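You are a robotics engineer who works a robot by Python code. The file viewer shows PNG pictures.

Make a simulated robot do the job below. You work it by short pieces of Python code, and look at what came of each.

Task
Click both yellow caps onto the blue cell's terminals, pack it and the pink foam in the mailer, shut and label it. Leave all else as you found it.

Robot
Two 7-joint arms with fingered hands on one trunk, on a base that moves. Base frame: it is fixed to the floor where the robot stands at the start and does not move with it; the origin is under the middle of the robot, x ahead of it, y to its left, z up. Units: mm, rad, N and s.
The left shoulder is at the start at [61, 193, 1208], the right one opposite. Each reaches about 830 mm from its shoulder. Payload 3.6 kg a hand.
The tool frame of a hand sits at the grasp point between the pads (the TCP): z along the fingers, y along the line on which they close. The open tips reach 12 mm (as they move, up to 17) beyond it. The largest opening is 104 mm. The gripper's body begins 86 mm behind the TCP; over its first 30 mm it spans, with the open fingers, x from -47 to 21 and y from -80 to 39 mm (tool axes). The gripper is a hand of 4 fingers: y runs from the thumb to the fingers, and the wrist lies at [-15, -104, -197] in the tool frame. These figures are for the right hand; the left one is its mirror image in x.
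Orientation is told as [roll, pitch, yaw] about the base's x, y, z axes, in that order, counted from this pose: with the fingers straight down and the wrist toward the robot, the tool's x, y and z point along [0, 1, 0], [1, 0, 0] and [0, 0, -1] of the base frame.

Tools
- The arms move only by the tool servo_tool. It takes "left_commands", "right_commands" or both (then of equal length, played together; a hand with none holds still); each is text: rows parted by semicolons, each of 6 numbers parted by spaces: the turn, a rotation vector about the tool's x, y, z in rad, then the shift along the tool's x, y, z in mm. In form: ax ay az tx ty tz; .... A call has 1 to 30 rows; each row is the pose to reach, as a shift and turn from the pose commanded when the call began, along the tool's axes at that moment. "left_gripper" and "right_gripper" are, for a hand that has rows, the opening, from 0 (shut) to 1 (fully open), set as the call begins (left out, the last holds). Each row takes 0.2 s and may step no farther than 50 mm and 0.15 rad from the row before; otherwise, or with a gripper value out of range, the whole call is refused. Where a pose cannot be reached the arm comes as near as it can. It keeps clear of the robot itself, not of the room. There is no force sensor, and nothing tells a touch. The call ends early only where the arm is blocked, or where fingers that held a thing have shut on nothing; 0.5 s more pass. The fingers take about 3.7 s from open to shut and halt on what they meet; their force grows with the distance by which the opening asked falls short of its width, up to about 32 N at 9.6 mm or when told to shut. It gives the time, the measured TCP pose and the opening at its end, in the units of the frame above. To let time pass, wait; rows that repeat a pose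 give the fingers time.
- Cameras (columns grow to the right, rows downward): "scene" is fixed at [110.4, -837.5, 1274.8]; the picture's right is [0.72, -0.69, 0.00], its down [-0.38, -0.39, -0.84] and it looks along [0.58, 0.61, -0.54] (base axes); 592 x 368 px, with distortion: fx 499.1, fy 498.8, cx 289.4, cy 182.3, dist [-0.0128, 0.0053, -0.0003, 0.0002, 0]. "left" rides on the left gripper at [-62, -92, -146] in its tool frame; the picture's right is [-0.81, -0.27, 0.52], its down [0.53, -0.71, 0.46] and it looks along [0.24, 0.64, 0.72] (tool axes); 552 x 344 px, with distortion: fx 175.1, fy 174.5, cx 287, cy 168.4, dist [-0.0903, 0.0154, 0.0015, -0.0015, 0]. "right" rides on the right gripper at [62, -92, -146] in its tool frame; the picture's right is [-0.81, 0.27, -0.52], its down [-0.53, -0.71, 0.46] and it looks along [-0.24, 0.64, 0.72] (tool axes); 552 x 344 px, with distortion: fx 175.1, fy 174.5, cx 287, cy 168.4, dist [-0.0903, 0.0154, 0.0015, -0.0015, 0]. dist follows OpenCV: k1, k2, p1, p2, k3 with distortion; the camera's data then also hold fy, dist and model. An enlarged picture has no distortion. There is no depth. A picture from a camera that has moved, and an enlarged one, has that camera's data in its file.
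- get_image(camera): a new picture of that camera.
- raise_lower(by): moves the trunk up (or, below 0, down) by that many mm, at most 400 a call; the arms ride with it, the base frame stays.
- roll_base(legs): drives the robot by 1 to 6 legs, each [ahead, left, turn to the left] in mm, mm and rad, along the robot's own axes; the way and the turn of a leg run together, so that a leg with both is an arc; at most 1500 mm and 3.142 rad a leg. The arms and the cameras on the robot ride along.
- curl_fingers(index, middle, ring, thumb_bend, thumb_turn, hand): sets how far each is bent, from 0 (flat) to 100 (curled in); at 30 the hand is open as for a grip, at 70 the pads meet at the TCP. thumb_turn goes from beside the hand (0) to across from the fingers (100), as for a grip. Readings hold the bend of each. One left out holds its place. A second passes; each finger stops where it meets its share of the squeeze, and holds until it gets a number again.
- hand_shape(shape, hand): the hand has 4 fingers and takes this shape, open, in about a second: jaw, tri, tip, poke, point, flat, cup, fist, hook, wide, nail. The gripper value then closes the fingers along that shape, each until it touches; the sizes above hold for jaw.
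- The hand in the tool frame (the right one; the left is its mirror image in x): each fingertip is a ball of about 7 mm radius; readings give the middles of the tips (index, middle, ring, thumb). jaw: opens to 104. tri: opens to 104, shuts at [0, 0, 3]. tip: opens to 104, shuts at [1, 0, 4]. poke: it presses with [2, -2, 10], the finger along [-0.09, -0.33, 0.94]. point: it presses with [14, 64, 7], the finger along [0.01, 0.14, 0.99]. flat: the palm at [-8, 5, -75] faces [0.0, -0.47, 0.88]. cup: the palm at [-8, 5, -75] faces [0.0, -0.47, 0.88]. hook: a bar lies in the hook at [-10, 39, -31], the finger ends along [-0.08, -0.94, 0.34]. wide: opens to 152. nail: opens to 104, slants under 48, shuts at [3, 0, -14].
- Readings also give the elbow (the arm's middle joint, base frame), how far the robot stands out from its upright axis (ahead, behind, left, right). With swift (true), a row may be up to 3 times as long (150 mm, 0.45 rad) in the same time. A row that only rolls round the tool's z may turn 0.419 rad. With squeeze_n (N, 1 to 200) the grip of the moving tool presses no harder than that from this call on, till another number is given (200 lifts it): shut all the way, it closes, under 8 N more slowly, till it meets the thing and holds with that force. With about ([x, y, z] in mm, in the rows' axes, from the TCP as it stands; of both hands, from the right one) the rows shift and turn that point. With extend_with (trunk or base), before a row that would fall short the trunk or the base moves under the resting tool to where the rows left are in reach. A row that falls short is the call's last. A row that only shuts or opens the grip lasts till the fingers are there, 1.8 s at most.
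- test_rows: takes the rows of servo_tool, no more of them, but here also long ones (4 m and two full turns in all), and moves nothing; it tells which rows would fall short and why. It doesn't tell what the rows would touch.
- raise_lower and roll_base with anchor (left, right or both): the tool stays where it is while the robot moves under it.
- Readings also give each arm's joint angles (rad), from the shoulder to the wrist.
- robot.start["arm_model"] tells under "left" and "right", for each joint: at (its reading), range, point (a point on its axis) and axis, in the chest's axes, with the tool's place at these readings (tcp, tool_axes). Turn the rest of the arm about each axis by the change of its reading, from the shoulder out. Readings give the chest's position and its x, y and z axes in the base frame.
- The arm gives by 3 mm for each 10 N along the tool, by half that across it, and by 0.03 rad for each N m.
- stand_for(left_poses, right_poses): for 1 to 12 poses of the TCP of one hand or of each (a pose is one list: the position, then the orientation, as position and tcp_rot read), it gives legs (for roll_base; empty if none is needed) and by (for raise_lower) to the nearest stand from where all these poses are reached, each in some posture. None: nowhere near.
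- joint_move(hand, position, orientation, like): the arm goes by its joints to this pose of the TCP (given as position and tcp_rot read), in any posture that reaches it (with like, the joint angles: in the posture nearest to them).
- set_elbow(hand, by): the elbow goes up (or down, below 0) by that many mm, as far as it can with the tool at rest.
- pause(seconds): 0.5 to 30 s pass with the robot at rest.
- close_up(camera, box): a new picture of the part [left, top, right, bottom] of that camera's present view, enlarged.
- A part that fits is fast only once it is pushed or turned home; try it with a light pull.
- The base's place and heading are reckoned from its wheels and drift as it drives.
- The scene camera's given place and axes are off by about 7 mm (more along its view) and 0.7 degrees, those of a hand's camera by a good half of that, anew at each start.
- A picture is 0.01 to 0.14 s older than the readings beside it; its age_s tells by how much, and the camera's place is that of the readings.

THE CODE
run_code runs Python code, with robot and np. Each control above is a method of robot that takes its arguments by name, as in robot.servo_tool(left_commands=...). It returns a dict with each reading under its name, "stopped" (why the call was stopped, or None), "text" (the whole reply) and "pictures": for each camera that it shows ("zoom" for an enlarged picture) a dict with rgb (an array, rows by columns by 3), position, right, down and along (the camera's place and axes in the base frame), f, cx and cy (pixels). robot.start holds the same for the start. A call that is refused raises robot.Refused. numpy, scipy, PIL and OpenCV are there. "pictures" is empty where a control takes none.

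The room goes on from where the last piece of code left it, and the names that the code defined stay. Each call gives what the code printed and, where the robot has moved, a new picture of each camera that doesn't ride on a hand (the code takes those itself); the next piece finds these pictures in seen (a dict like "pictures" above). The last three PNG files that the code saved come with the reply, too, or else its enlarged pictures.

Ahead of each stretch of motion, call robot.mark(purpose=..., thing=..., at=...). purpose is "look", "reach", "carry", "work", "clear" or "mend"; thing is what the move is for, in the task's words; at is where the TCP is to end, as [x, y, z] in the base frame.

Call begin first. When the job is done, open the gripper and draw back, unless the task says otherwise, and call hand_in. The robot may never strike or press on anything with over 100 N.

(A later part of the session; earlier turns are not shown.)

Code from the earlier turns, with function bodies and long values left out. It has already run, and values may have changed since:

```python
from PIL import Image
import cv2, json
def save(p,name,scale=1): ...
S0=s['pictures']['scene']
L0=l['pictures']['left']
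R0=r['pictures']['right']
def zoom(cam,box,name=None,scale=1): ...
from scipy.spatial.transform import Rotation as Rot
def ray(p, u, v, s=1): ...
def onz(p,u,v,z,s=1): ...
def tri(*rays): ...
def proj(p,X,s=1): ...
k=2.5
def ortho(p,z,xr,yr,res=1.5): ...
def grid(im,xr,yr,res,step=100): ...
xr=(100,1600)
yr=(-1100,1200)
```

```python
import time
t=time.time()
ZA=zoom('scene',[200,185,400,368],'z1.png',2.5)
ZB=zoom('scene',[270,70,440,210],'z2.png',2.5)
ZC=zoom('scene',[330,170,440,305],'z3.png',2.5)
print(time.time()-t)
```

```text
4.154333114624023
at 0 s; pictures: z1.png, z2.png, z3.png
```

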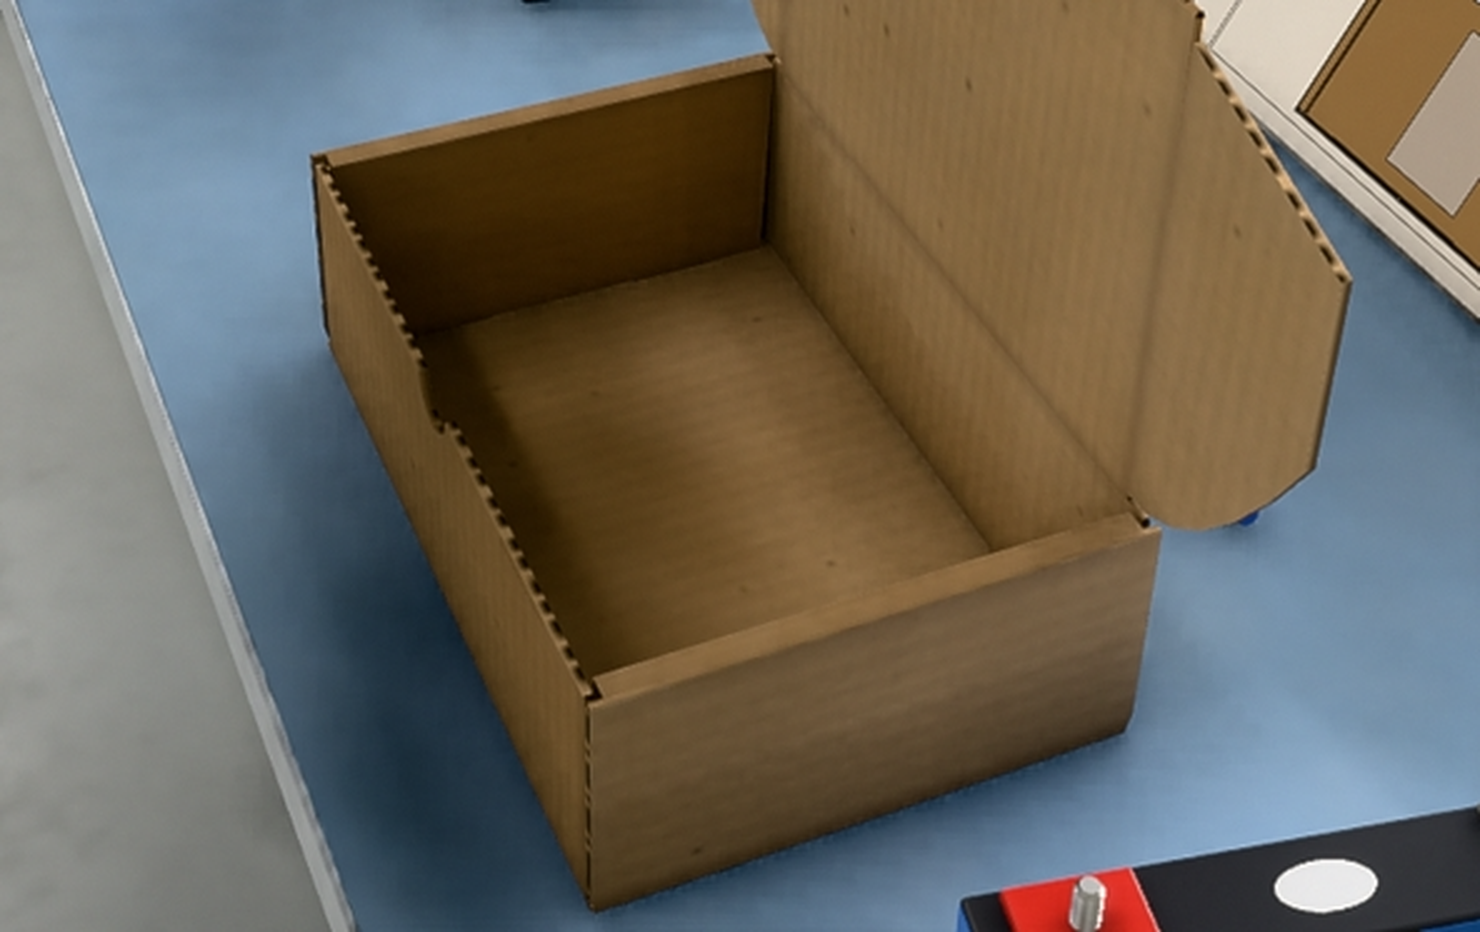

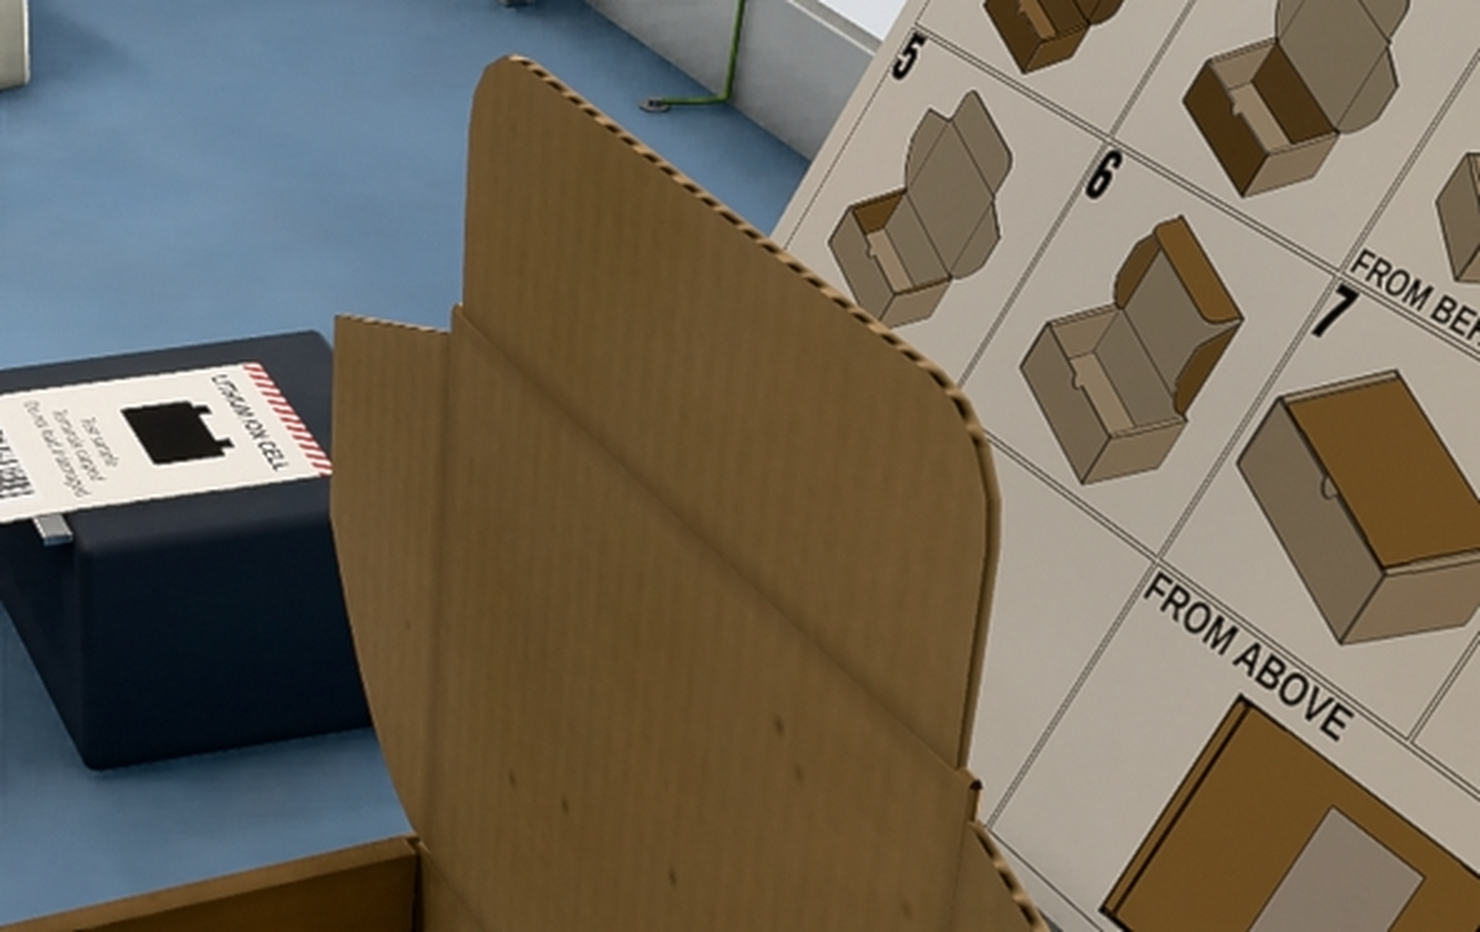

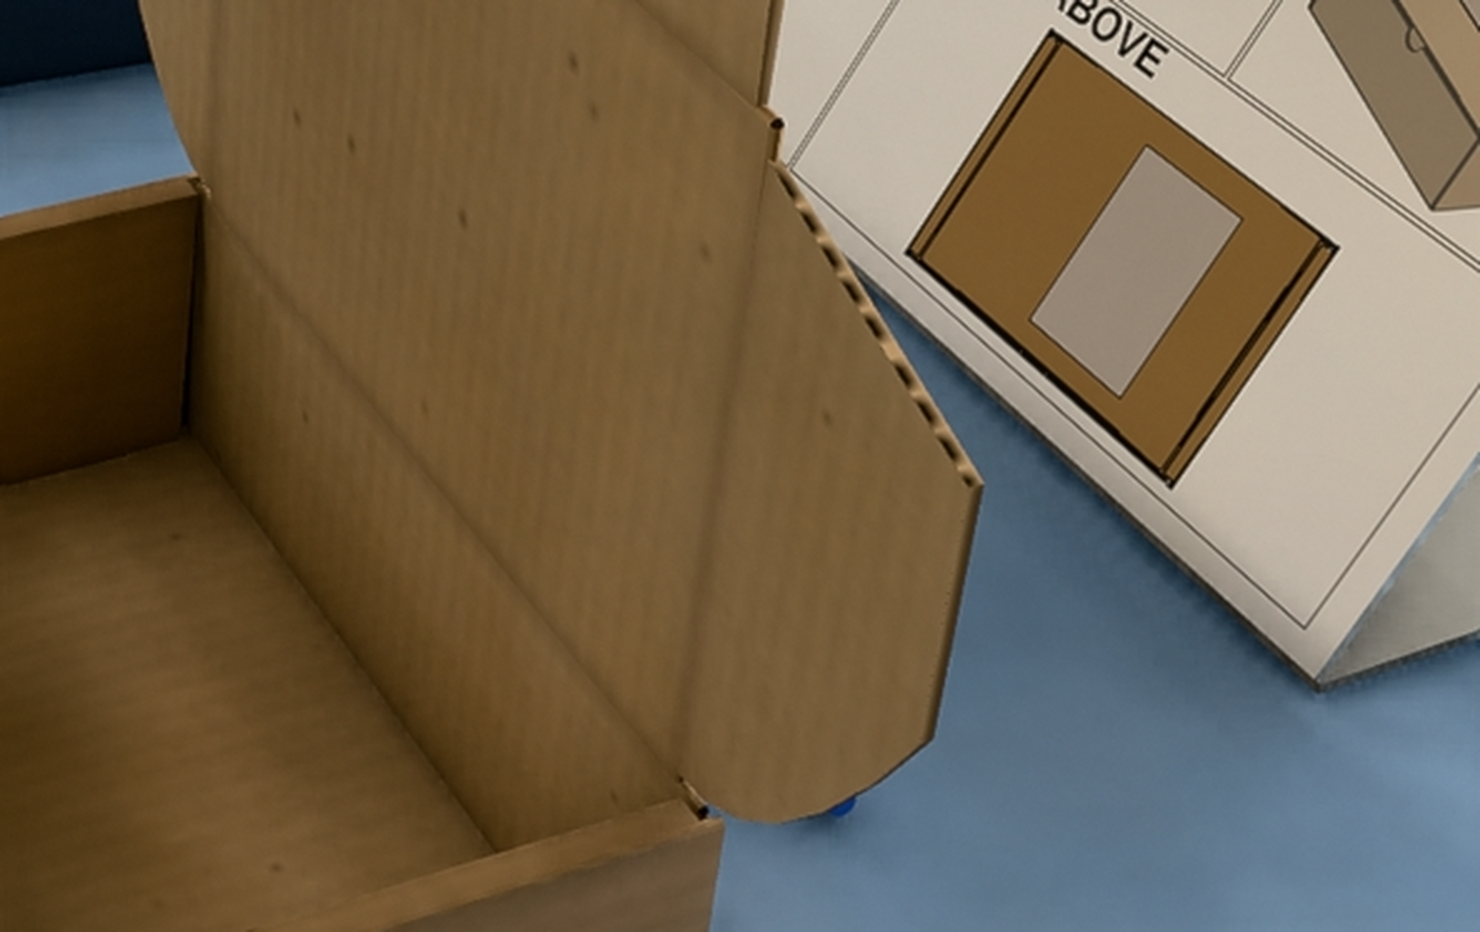

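```python
ZL1=zoom('left',[265,65,405,195],'z1.png',2.5)
ZR1=zoom('right',[140,25,290,120],'z2.png',2.5)
ZS1=zoom('scene',[165,100,315,195],'z3.png',2.5)
```

```text
at 0 s; pictures: z1.png, z2.png, z3.png
```

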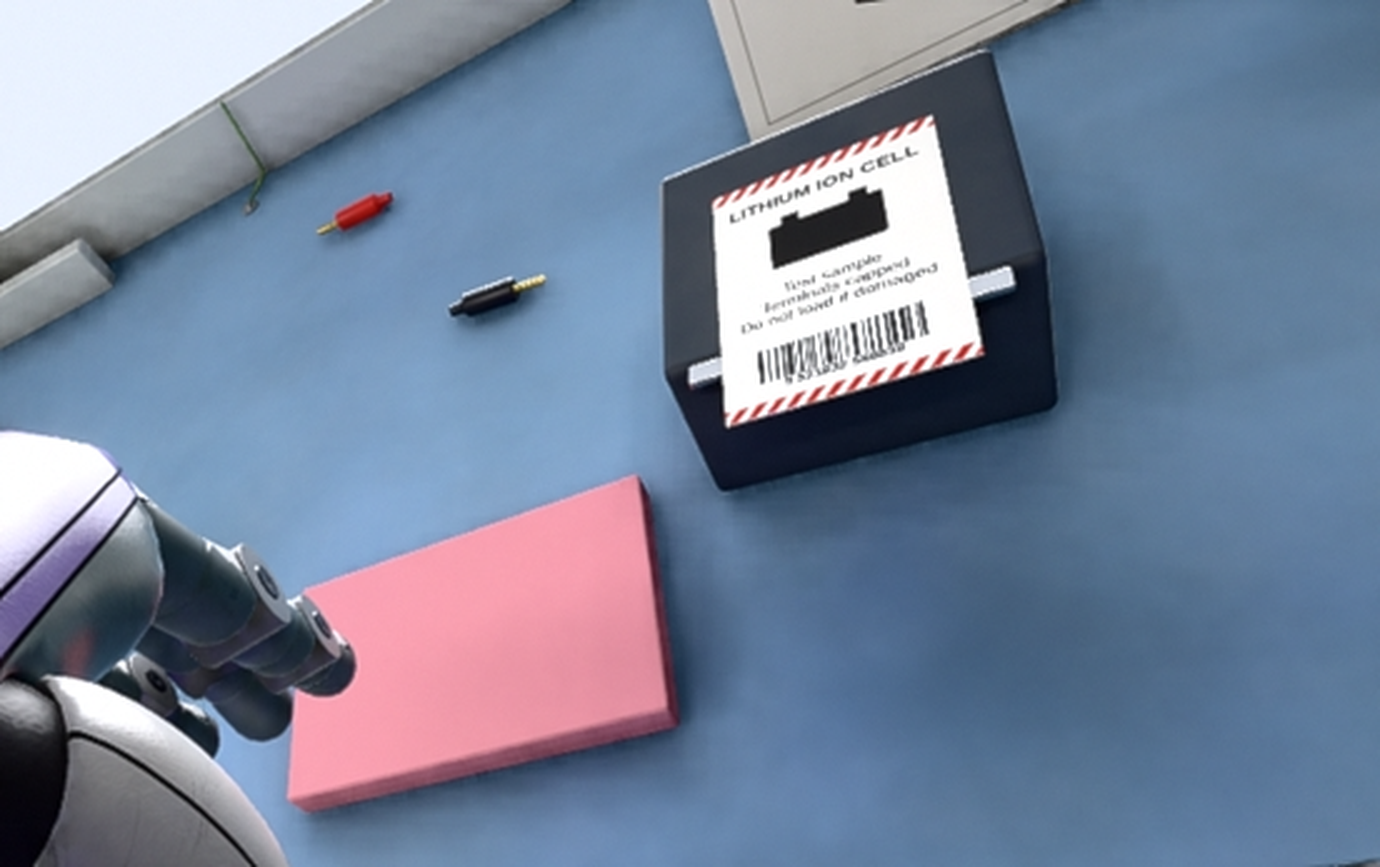

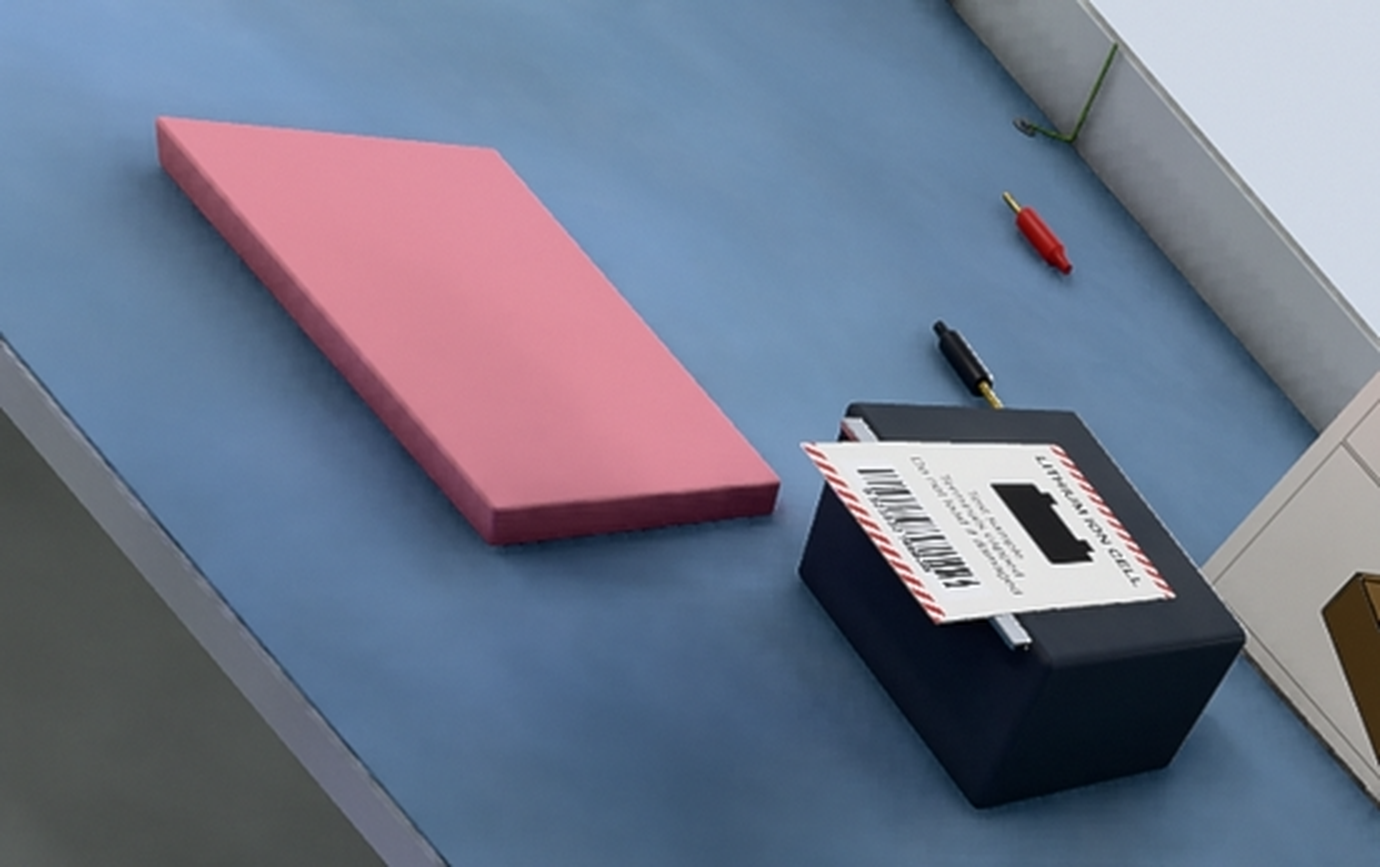

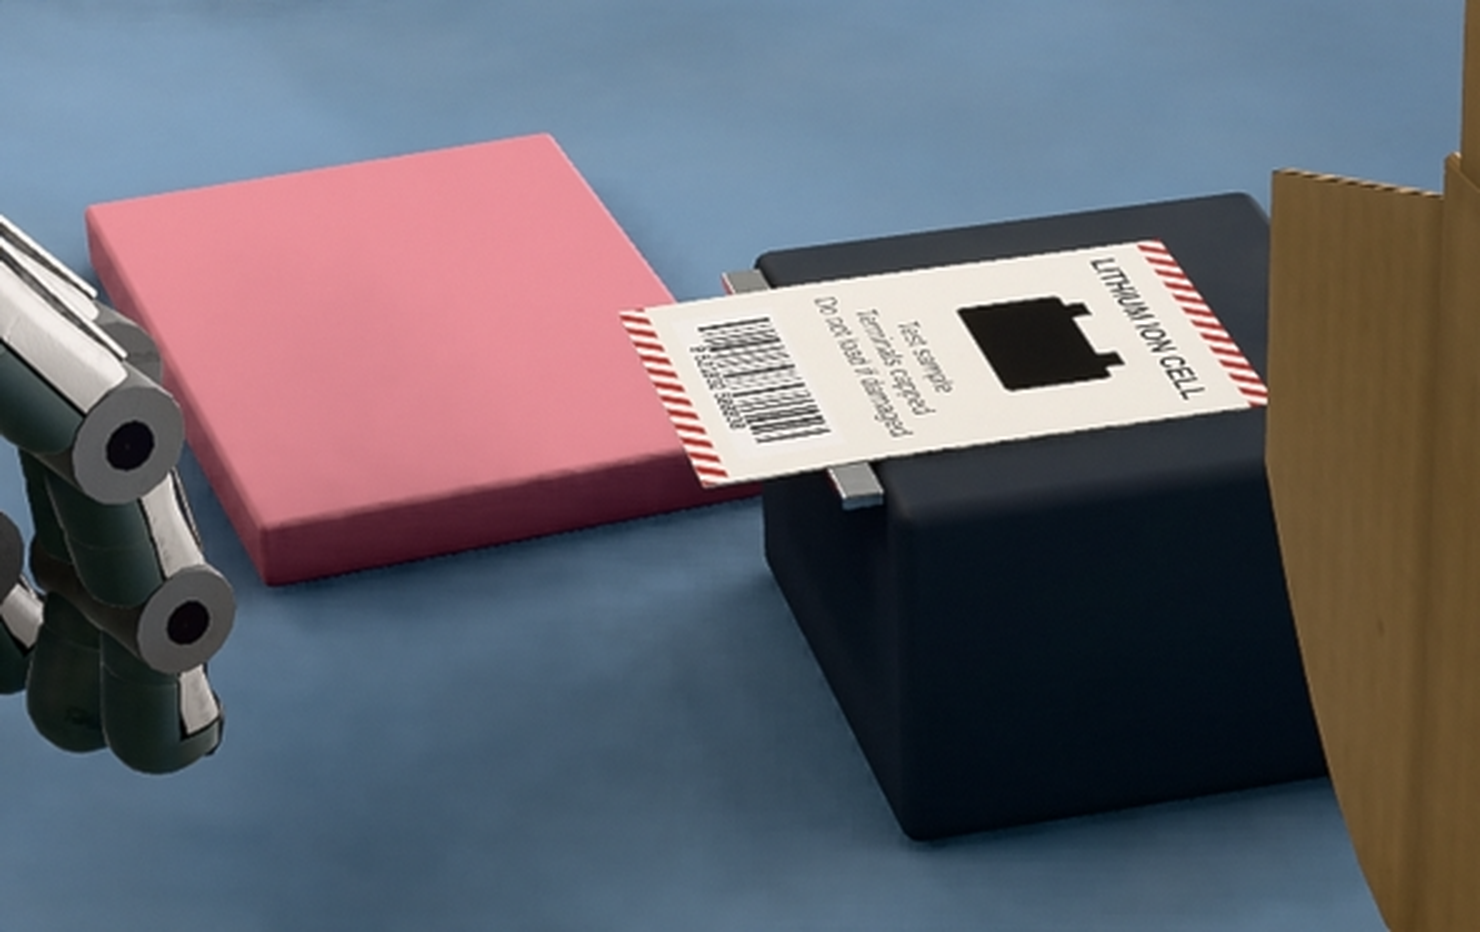

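```python
ZL2=zoom('left',[400,10,552,160],'z1.png',2.5)
ZR2=zoom('right',[240,15,430,185],'z2.png',2.5)
ZR3=zoom('right',[245,190,395,284],'z3.png',2.5)
```

```text
at 0 s; pictures: z1.png, z2.png, z3.png
```

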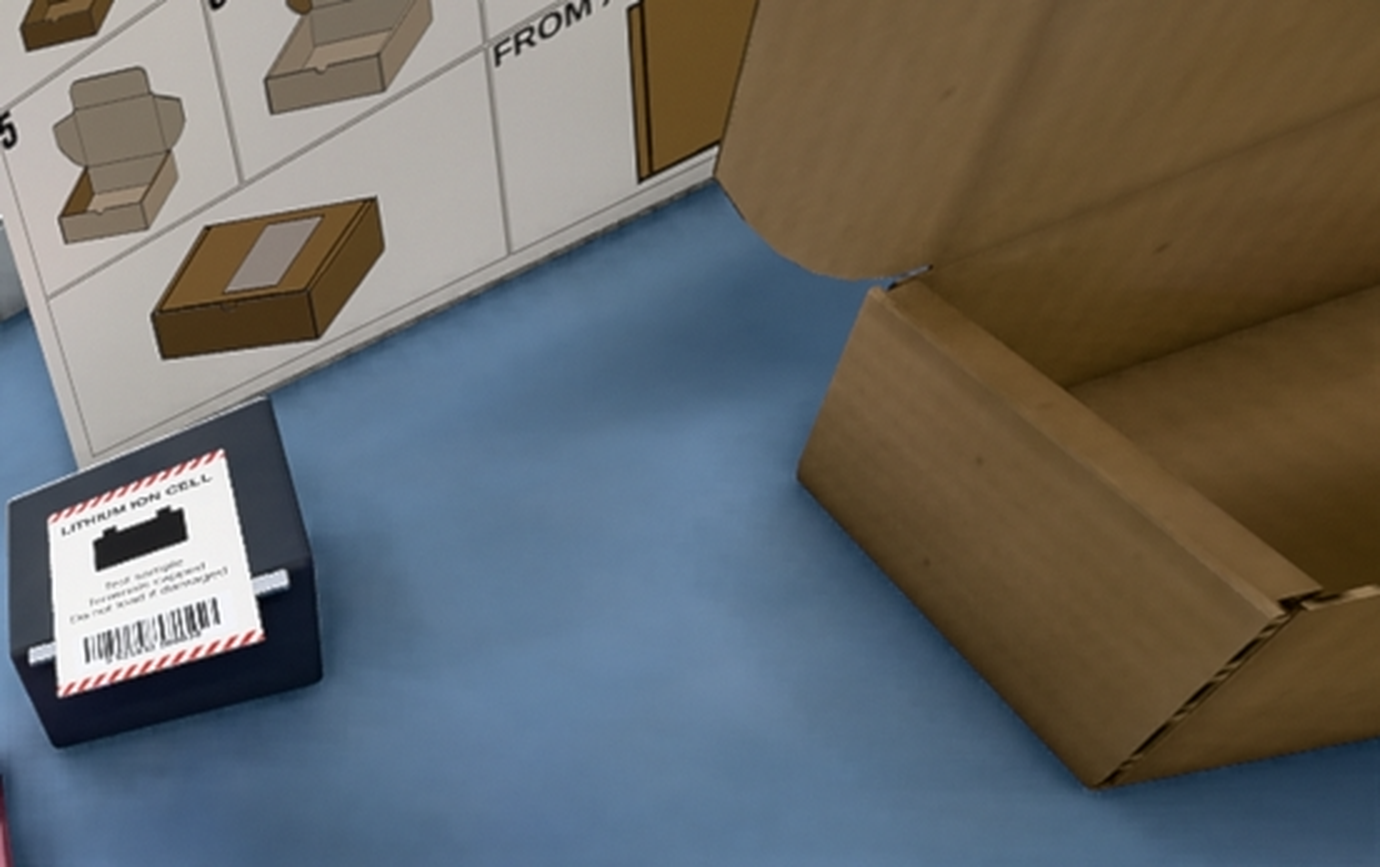

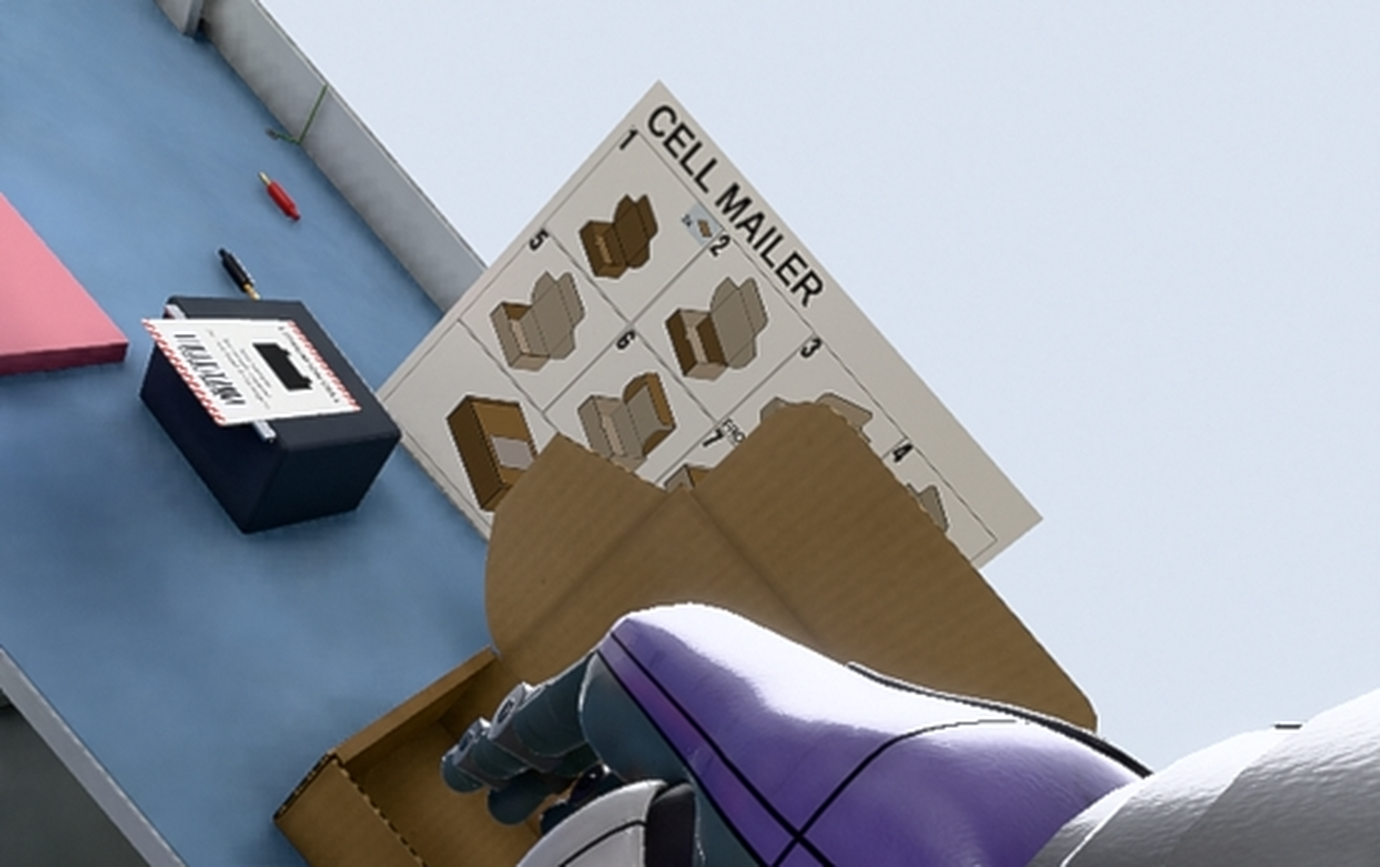

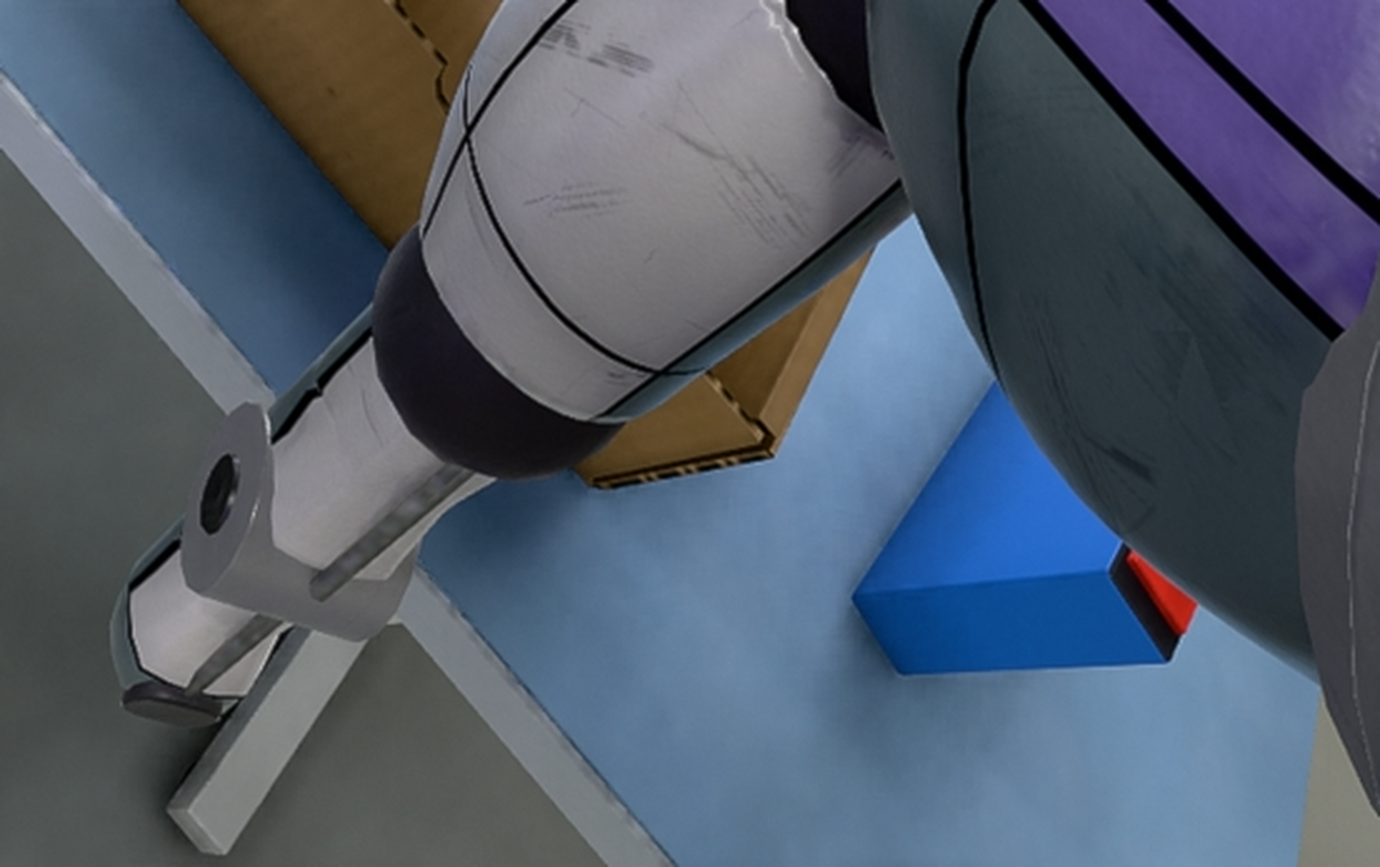

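```python
ZS2=zoom('scene',[340,10,592,168],'z1.png',2.5)
ZS3=zoom('scene',[0,0,260,220],'z2.png',2.5)
ZS4=zoom('scene',[335,285,495,368],'z3.png',2.5)
```

```text
at 0 s; pictures: z1.png, z2.png, z3.png
```

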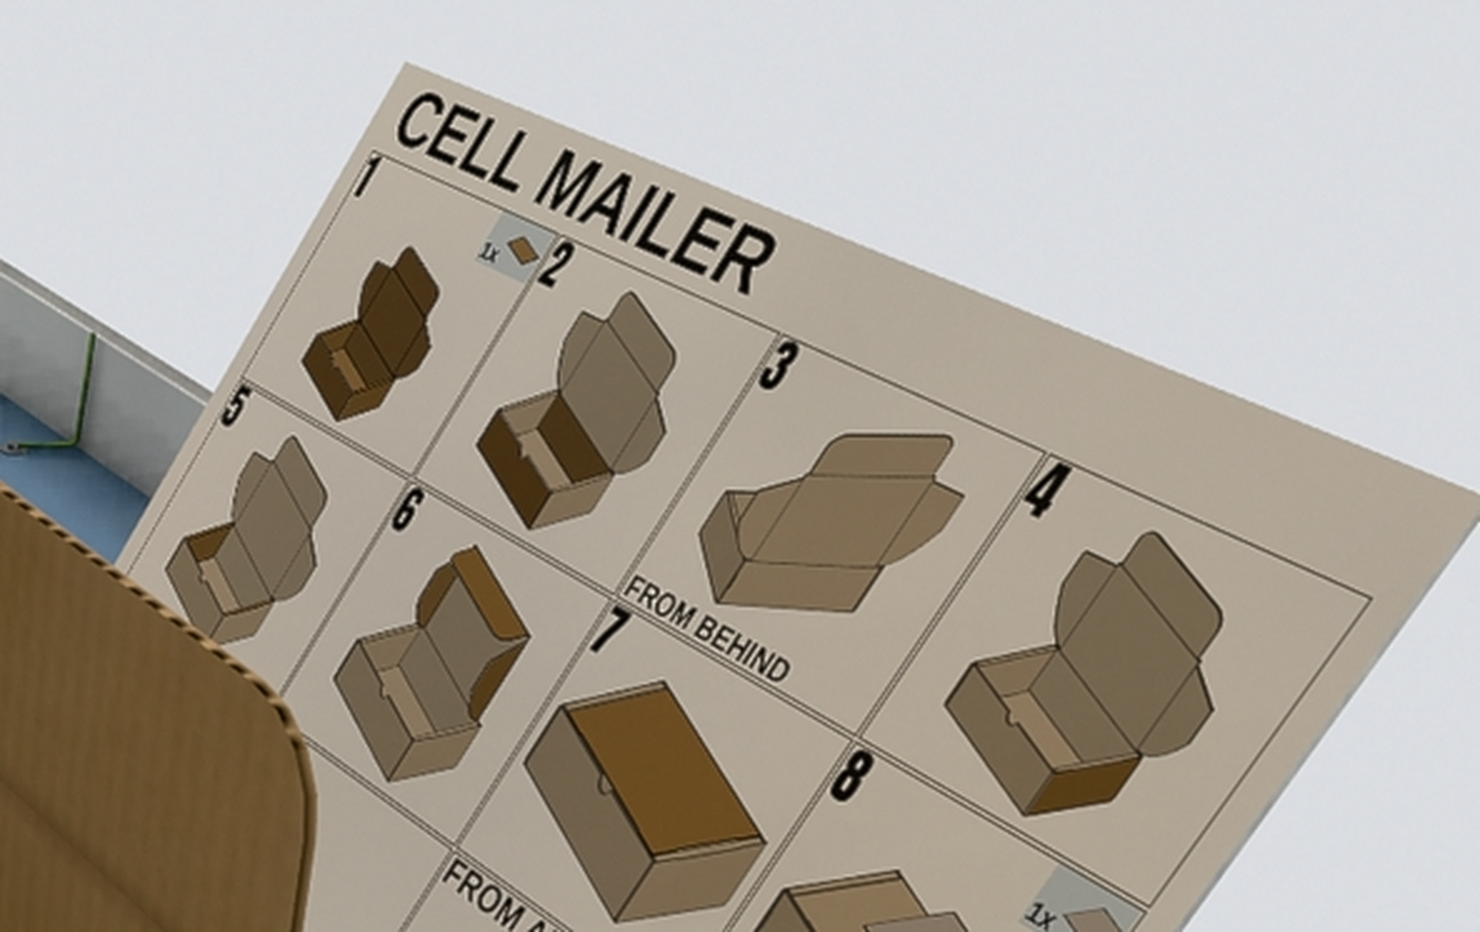

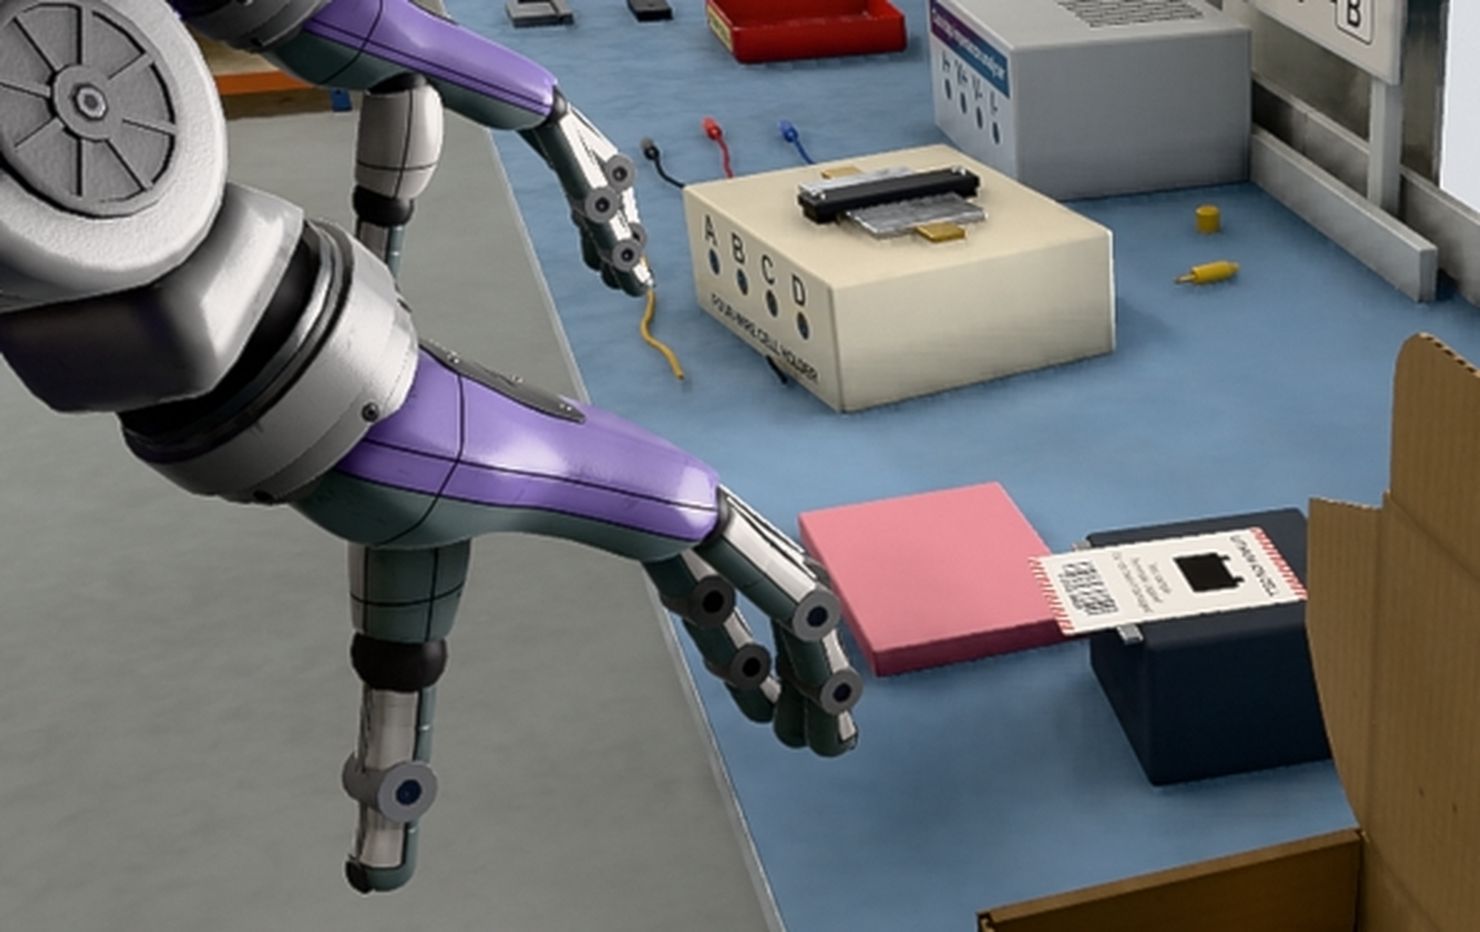

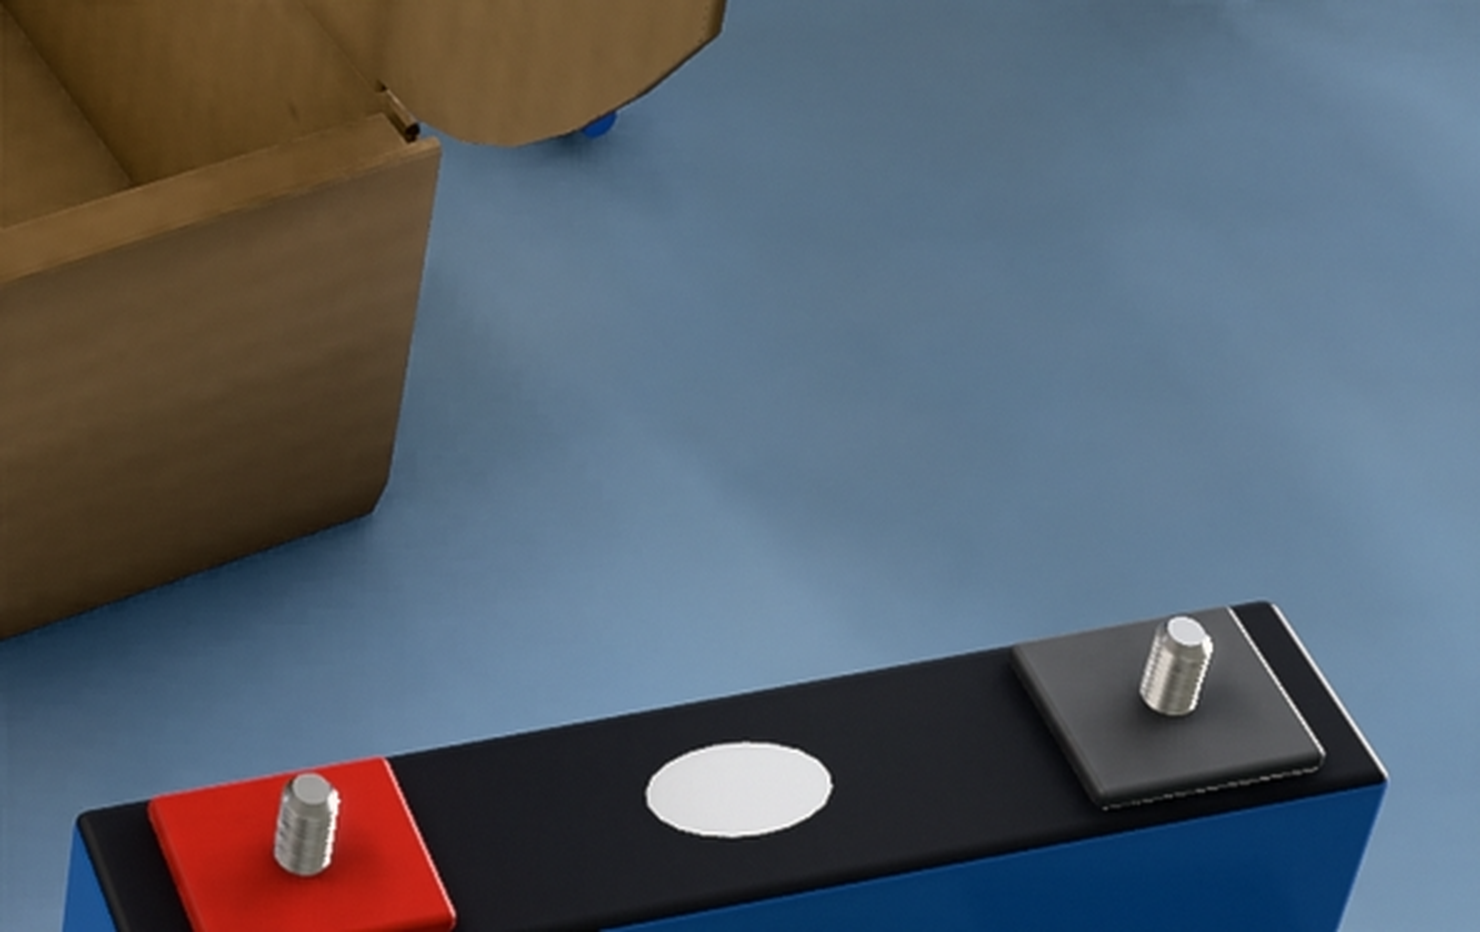

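```python
from scipy.optimize import least_squares
EPOCH=0
def tag(p,cam): p['cam']=cam; p['epoch']=EPOCH; return p
for p in (S0,ZA,ZB,ZC,ZS1,ZS2,ZS3,ZS4): tag(p,'scene')
for p in (L0,ZL1,ZL2): tag(p,'left')
for p in (R0,ZR1,ZR2,ZR3): tag(p,'right')
def zoom(cam,box,name=None,scale=2.5):
    p=tag(robot.close_up(camera=cam,box=[int(round(b)) for b in box])['pictures']['zoom'],cam)
    if name: save(p,name,scale)
    return p
def shot(cam,name=None,scale=2.5):
    p=tag(robot.get_image(camera=cam)['pictures'][cam],cam)
    if name: save(p,name,scale)
    return p
R_0=np.array([[0,1,0],[1,0,0],[0,0,-1.]]).T
def rpy2R(r): return Rot.from_euler('xyz',r).as_matrix()@R_0
def R2rpy(R): return Rot.from_matrix(R@R_0.T).as_euler('xyz')
def pose(rd,h): return np.array(rd[h+'_position'],float),rpy2R(rd[h+'_tcp_rot'])
def tips(rd,h):
    p,R=pose(rd,h); return p+np.array(rd[h+'_fingertips'])@R.T
OBS=[]
def ob(name,p,u,v,s=2.5,sig=2.0):
    o,d=ray(p,u,v,s)
    C=np.stack([p['right'],p['down'],p['along']],1)
    OBS.append(dict(n=name,cam=p['cam'],ep=p['epoch'],o=o,C=C,d=np.linalg.solve(C,d),sig=sig/(p['f']*s)))
def obs(p,dct,s=2.5,sig=2.0):
    for n,(u,v) in dct.items(): ob(n,p,u,v,s,sig)
obs(ZL1,dict(labFL=(725,428),labFR=(984,355),labBL=(713,198),labBR=(933,115),icoFL=(773,269),icoFR=(888,229),foamBR=(638,476),foamFL=(288,797),foamFR=(671,708),foamFRb=(678,726),wire=(267,174),redtip=(318,232),blk=(451,311)))
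obs(ZR1,dict(labFL=(801,443),labFR=(936,623),labBL=(1060,446),labBR=(1176,598),icoFL=(990,483),icoFR=(1050,564),foamBR=(780,481),foamFL=(159,117),foamBL=(495,149),foamFR=(494,508),foamFRb=(492,545),wire=(1073,140),redtip=(1006,194),blk=(937,323)))
obs(ZS1,dict(labFL=(619,312),labFR=(703,488),labBL=(1158,240),icoFL=(956,308),icoFR=(1006,392),foamFL=(86,208),foamBL=(549,133),foamFR=(266,531),foamFRb=(269,587),dustL=(1274,171)))
obs(ZB,dict(wire=(727,100),dustL=(336,316),boxBLt=(415,837),spotL=(408,625),c56=(1109,141),c67=(1341,273)))
obs(ZS2,dict(cardTL=(406,62),cardTRi=(1371,599),c56=(413,479),c67=(618,596)))
obs(ZR2,dict(cardTL=(659,80),cardTRi=(996,540),c56=(626,326),c67=(717,420),dustL=(557,434),spotL=(543,580),boxFLb=(274,820),boxFLt=(328,751)))
obs(ZL2,dict(spotL=(947,94),boxFLb=(1092,788),boxFLt=(1272,617),spotB=(1163,247),labFL=(59,698),labFR=(264,640)))
obs(ZA,dict(boxFLt=(311,157),spotB=(852,231),boxFRt=(592,708),boxFRb=(594,911),boxBRt=(1161,531),boxBRb=(1128,732),floorBL=(764,243)))
obs(ZR3,dict(boxFRt=(775,457),boxFRb=(598,490),cellFLt=(1110,571),cellFLb=(852,597),cellFRb=(901,675),cellFRt=(1169,663)))
obs(ZS4,dict(cellFLt=(78,815),cellBLt=(1272,600),cellBRt=(1389,778),boxBRt=(440,146)))
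obs(ZS3,dict(r0thumb=(381,866),r0ring=(829,732),r0mid=(797,724),l0index=(636,281)),sig=5)
obs(ZL1,dict(l0index=(327,668),l0mid=(262,712)),sig=6)
obs(ZR2,dict(r0index=(463,771),r0mid=(509,804)),sig=5)
tr=tips(robot.start,'right'); tl=tips(robot.start,'left')
KNOWN={'r0index':(tr[0],0),'r0mid':(tr[1],0),'r0ring':(tr[2],0),'r0thumb':(tr[3],0),'l0index':(tl[0],0),'l0mid':(tl[1],0)}
# groups of equal height, and vertical pairs
LEVEL=[['foamFRb','boxFLb','boxFRb','boxBRb','cellFLb','cellFRb'],['labFL','labFR','labBL','labBR','icoFL','icoFR'],['foamFL','foamFR','foamBL','foamBR'],['boxFLt','boxFRt','boxBRt','boxBLt'],['cellFLt','cellFRt','cellBLt','cellBRt'],['c56','c67']]
VERT=[('cellFLb','cellFLt'),('cellFRb','cellFRt')]
CAL={c:np.zeros(6) for c in ('scene','left','right')}; EPS={0:np.zeros(3)}; PTS={}
def se2(e):
    c,s=np.cos(e[2]),np.sin(e[2]); return np.array([[c,-s,0],[s,c,0],[0,0,1]]),np.array([e[0],e[1],0])
def bundle(skip=('floorBL',),verbose=True):
    O=[o for o in OBS if o['n'] not in skip]
    names=sorted({o['n'] for o in O}); ix={n:i for i,n in enumerate(names)}
    X0=[]
    for n in names:
        oo=[o for o in O if o['n']==n]
        if n in PTS: X0.append(PTS[n])
        elif n in KNOWN: X0.append(KNOWN[n][0])
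        elif len({tuple(o['o'].round(0)) for o in oo})>1: X0.append(tri(*[(o['o'],o['C']@o['d']) for o in oo])[0])
        else:
            o=oo[0]; d=o['C']@o['d']; X0.append(o['o']+d*(800-o['o'][2])/d[2])
    cams=['scene','left','right']; eps=[e for e in EPS if e!=EPOCH]
    x0=np.concatenate([CAL[c] for c in cams]+[EPS[e] for e in eps]+[np.ravel(X0)])
    n0=18+3*len(eps)
    oc=np.array([cams.index(o['cam']) for o in O]); oi=np.array([ix[o['n']] for o in O]); oe=np.array([o['ep'] if o['cam']!='scene' else EPOCH for o in O])
    oo=np.array([o['o'] for o in O]); oC=np.array([np.linalg.inv(o['C']) for o in O]); od=np.array([o['d'] for o in O]); osg=np.array([o['sig'] for o in O])
    def res(x):
        cal=x[:18].reshape(3,6); E={e:x[18+3*i:21+3*i] for i,e in enumerate(eps)}; E[EPOCH]=np.zeros(3)
        X=x[n0:].reshape(-1,3); P=X[oi].copy()
        for e in eps:
            R,t=se2(E[e]); m=oe==e; P[m]=(P[m]-t)@R
        c=np.einsum('nij,nj->ni',oC,P-oo)-cal[oc,3:]
        Rc=Rot.from_rotvec(cal[:,:3]).as_matrix()
        c=np.einsum('nji,nj->ni',Rc[oc],c)
        r=[((c[:,:2]/c[:,2:]-od[:,:2]/od[:,2:])/osg[:,None]).ravel()]
        r+=[cal[0,:3]/0.01,cal[0,3:]/8,cal[1:,:3].ravel()/0.006,cal[1:,3:].ravel()/4]
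        for e in eps: r.append(E[e]/[30,30,0.04])
        for n,(k,e) in KNOWN.items():
            if n in ix:
                R,t=se2(E[e]); r.append((X[ix[n]]-(R@k+t))/1.5)
        for g in LEVEL:
            z=np.array([X[ix[n],2] for n in g if n in ix]); r.append((z-z.mean())/0.7)
        for a,b in VERT: r.append((X[ix[a],:2]-X[ix[b],:2])/0.5)
        return np.concatenate(r)
    s=least_squares(res,x0,x_scale='jac',loss='soft_l1')
    x=s.x
    for i,c in enumerate(cams): CAL[c]=x[6*i:6*i+6]
    for i,e in enumerate(eps): EPS[e]=x[18+3*i:21+3*i]
    X=x[n0:].reshape(-1,3); r=res(x)[:2*len(O)].reshape(-1,2)
    sd=np.sqrt(np.diag(np.linalg.pinv(s.jac.T@s.jac)))
    for n in names: PTS[n]=X[ix[n]]
    print('cost',s.cost); 
    for i,c in enumerate(cams): print(c,np.degrees(CAL[c][:3]),CAL[c][3:],'sd',np.degrees(sd[6*i:6*i+3]),sd[6*i+3:6*i+6])
    print(EPS)
    print('outliers',[(o['n'],o['cam'],rr.round(1)) for o,rr in zip(O,r) if np.abs(rr).max()>2])
    if verbose:
        for n in names: print(n,PTS[n].round(1),sd[n0+3*ix[n]:n0+3*ix[n]+3].round(1))
bundle()
```

```text
cost 19.344630856227194
scene [ 0.485  0.997 -0.158] [ 6.67  -5.947  2.236] sd [0.145 0.195 0.195] [2.861 1.905 4.373]
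left [-0.036 -0.063  0.318] [-0.528 -4.902 -4.738] sd [0.226 0.225 0.203] [1.51  1.423 2.039]
right [ 0.015  0.072 -0.026] [ 1.474 -3.375 -5.408] sd [0.184 0.19  0.155] [1.475 1.32  1.715]
{0: array([0., 0., 0.])}
outliers []
blk [905.8 -70.6 766.9] [5.6 2.3 3.5]
boxBLt [ 610.8 -385.9  832. ] [2.4 2.  1.9]
boxBRb [ 526.8 -598.3  760.1] [2.2 2.5 2.1]
boxBRt [ 527.3 -598.7  832. ] [2.3 2.4 1.9]
boxFLb [ 473.1 -330.6  760. ] [1.7 1.5 2.1]
boxFLt [ 472.7 -328.8  831.9] [1.5 1.4 1.7]
boxFRb [ 388.  -542.6  761. ] [1.6 2.1 2.1]
boxFRt [ 387.6 -542.7  832.2] [1.6 2.1 1.7]
c56 [ 918.9 -363.6  919.5] [4.3 2.5 2.5]
c67 [ 885.3 -458.5  919.8] [4.3 2.6 2.5]
cardTL [1009.3 -283.3 1023.3] [4.8 2.6 2.5]
cardTRi [ 853.1 -664.2  996.1] [4.  3.1 2.4]
cellBLt [ 521.7 -720.8  848.8] [2.6 3.1 1.9]
cellBRt [ 507.9 -742.5  848.8] [2.6 3.2 1.9]
cellFLb [ 397.7 -642.2  759.8] [1.8 2.6 2.1]
cellFLt [ 397.7 -642.3  848.7] [1.8 2.6 1.7]
cellFRb [ 383.6 -663.3  760. ] [1.9 3.  2.1]
cellFRt [ 383.7 -663.4  849. ] [1.9 3.  1.8]
dustL [ 628.7 -338.3  947.9] [2.2 1.6 1.6]
foamBL [781.8  61.6 774.5] [3.3 2.5 2.3]
foamBR [719.5 -95.9 774.5] [2.8 1.7 2.3]
foamFL [675.3 102.  774.8] [2.8 2.6 2.3]
foamFR [614.3 -55.9 774.2] [2.2 1.8 2.1]
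foamFRb [614.7 -55.  760. ] [2.1 1.7 2. ]
icoFL [ 709.8 -169.5  834.8] [2.4 1.5 1.9]
icoFR [ 692.8 -203.1  834.5] [2.2 1.4 1.9]
l0index [543.5  -7.5 966.1] [1.3 1.3 1.3]
l0mid [544.5  10.  964.7] [1.4 1.3 1.4]
labBL [ 762.  -174.4  834.6] [2.7 1.6 2. ]
labBR [ 728.1 -242.6  834.2] [2.6 1.5 2. ]
labFL [ 660.  -122.9  833.9] [2.1 1.4 1.8]
labFR [ 625.5 -191.5  833.7] [1.9 1.3 1.8]
r0index [ 387.1 -348.1  962.6] [1.3 1.3 1.4]
r0mid [ 388.5 -365.6  961.2] [1.2 1.2 1.2]
r0ring [ 389.3 -382.4  965.7] [1.3 1.4 1.3]
r0thumb [ 269.8 -354.5  963.3] [1.2 1.4 1.3]
redtip [1070.1  -29.2  763.8] [9.  3.2 4.4]
spotB [ 585.6 -444.6  807.9] [2.  1.8 2. ]
spotL [ 611.2 -380.8  888.9] [1.9 1.5 1.7]
wire [1190.   -17.4  761.7] [6.3 3.3 3.6]
at 0 s; pictures: none, as the robot has not moved
```

```python
def fix(p):
    q=dict(p); C=np.stack([p['right'],p['down'],p['along']],1); c=CAL[p['cam']]
    o=p['position']+C@c[3:]; C=C@Rot.from_rotvec(c[:3]).as_matrix()
    if p['cam']!='scene' and p['epoch']!=EPOCH:
        R,t=se2(EPS[p['epoch']]); o=R@o+t; C=R@C
    q['position']=o; q['right'],q['down'],q['along']=C.T
    return q
a=zoom('scene',[90,0,210,70],'z1.png',2)
b=zoom('scene',[430,170,592,368],'z2.png',2)
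c=zoom('scene',[265,30,385,105],'z3.png',2)
```

```text
at 0 s; pictures: z1.png, z2.png, z3.png
```

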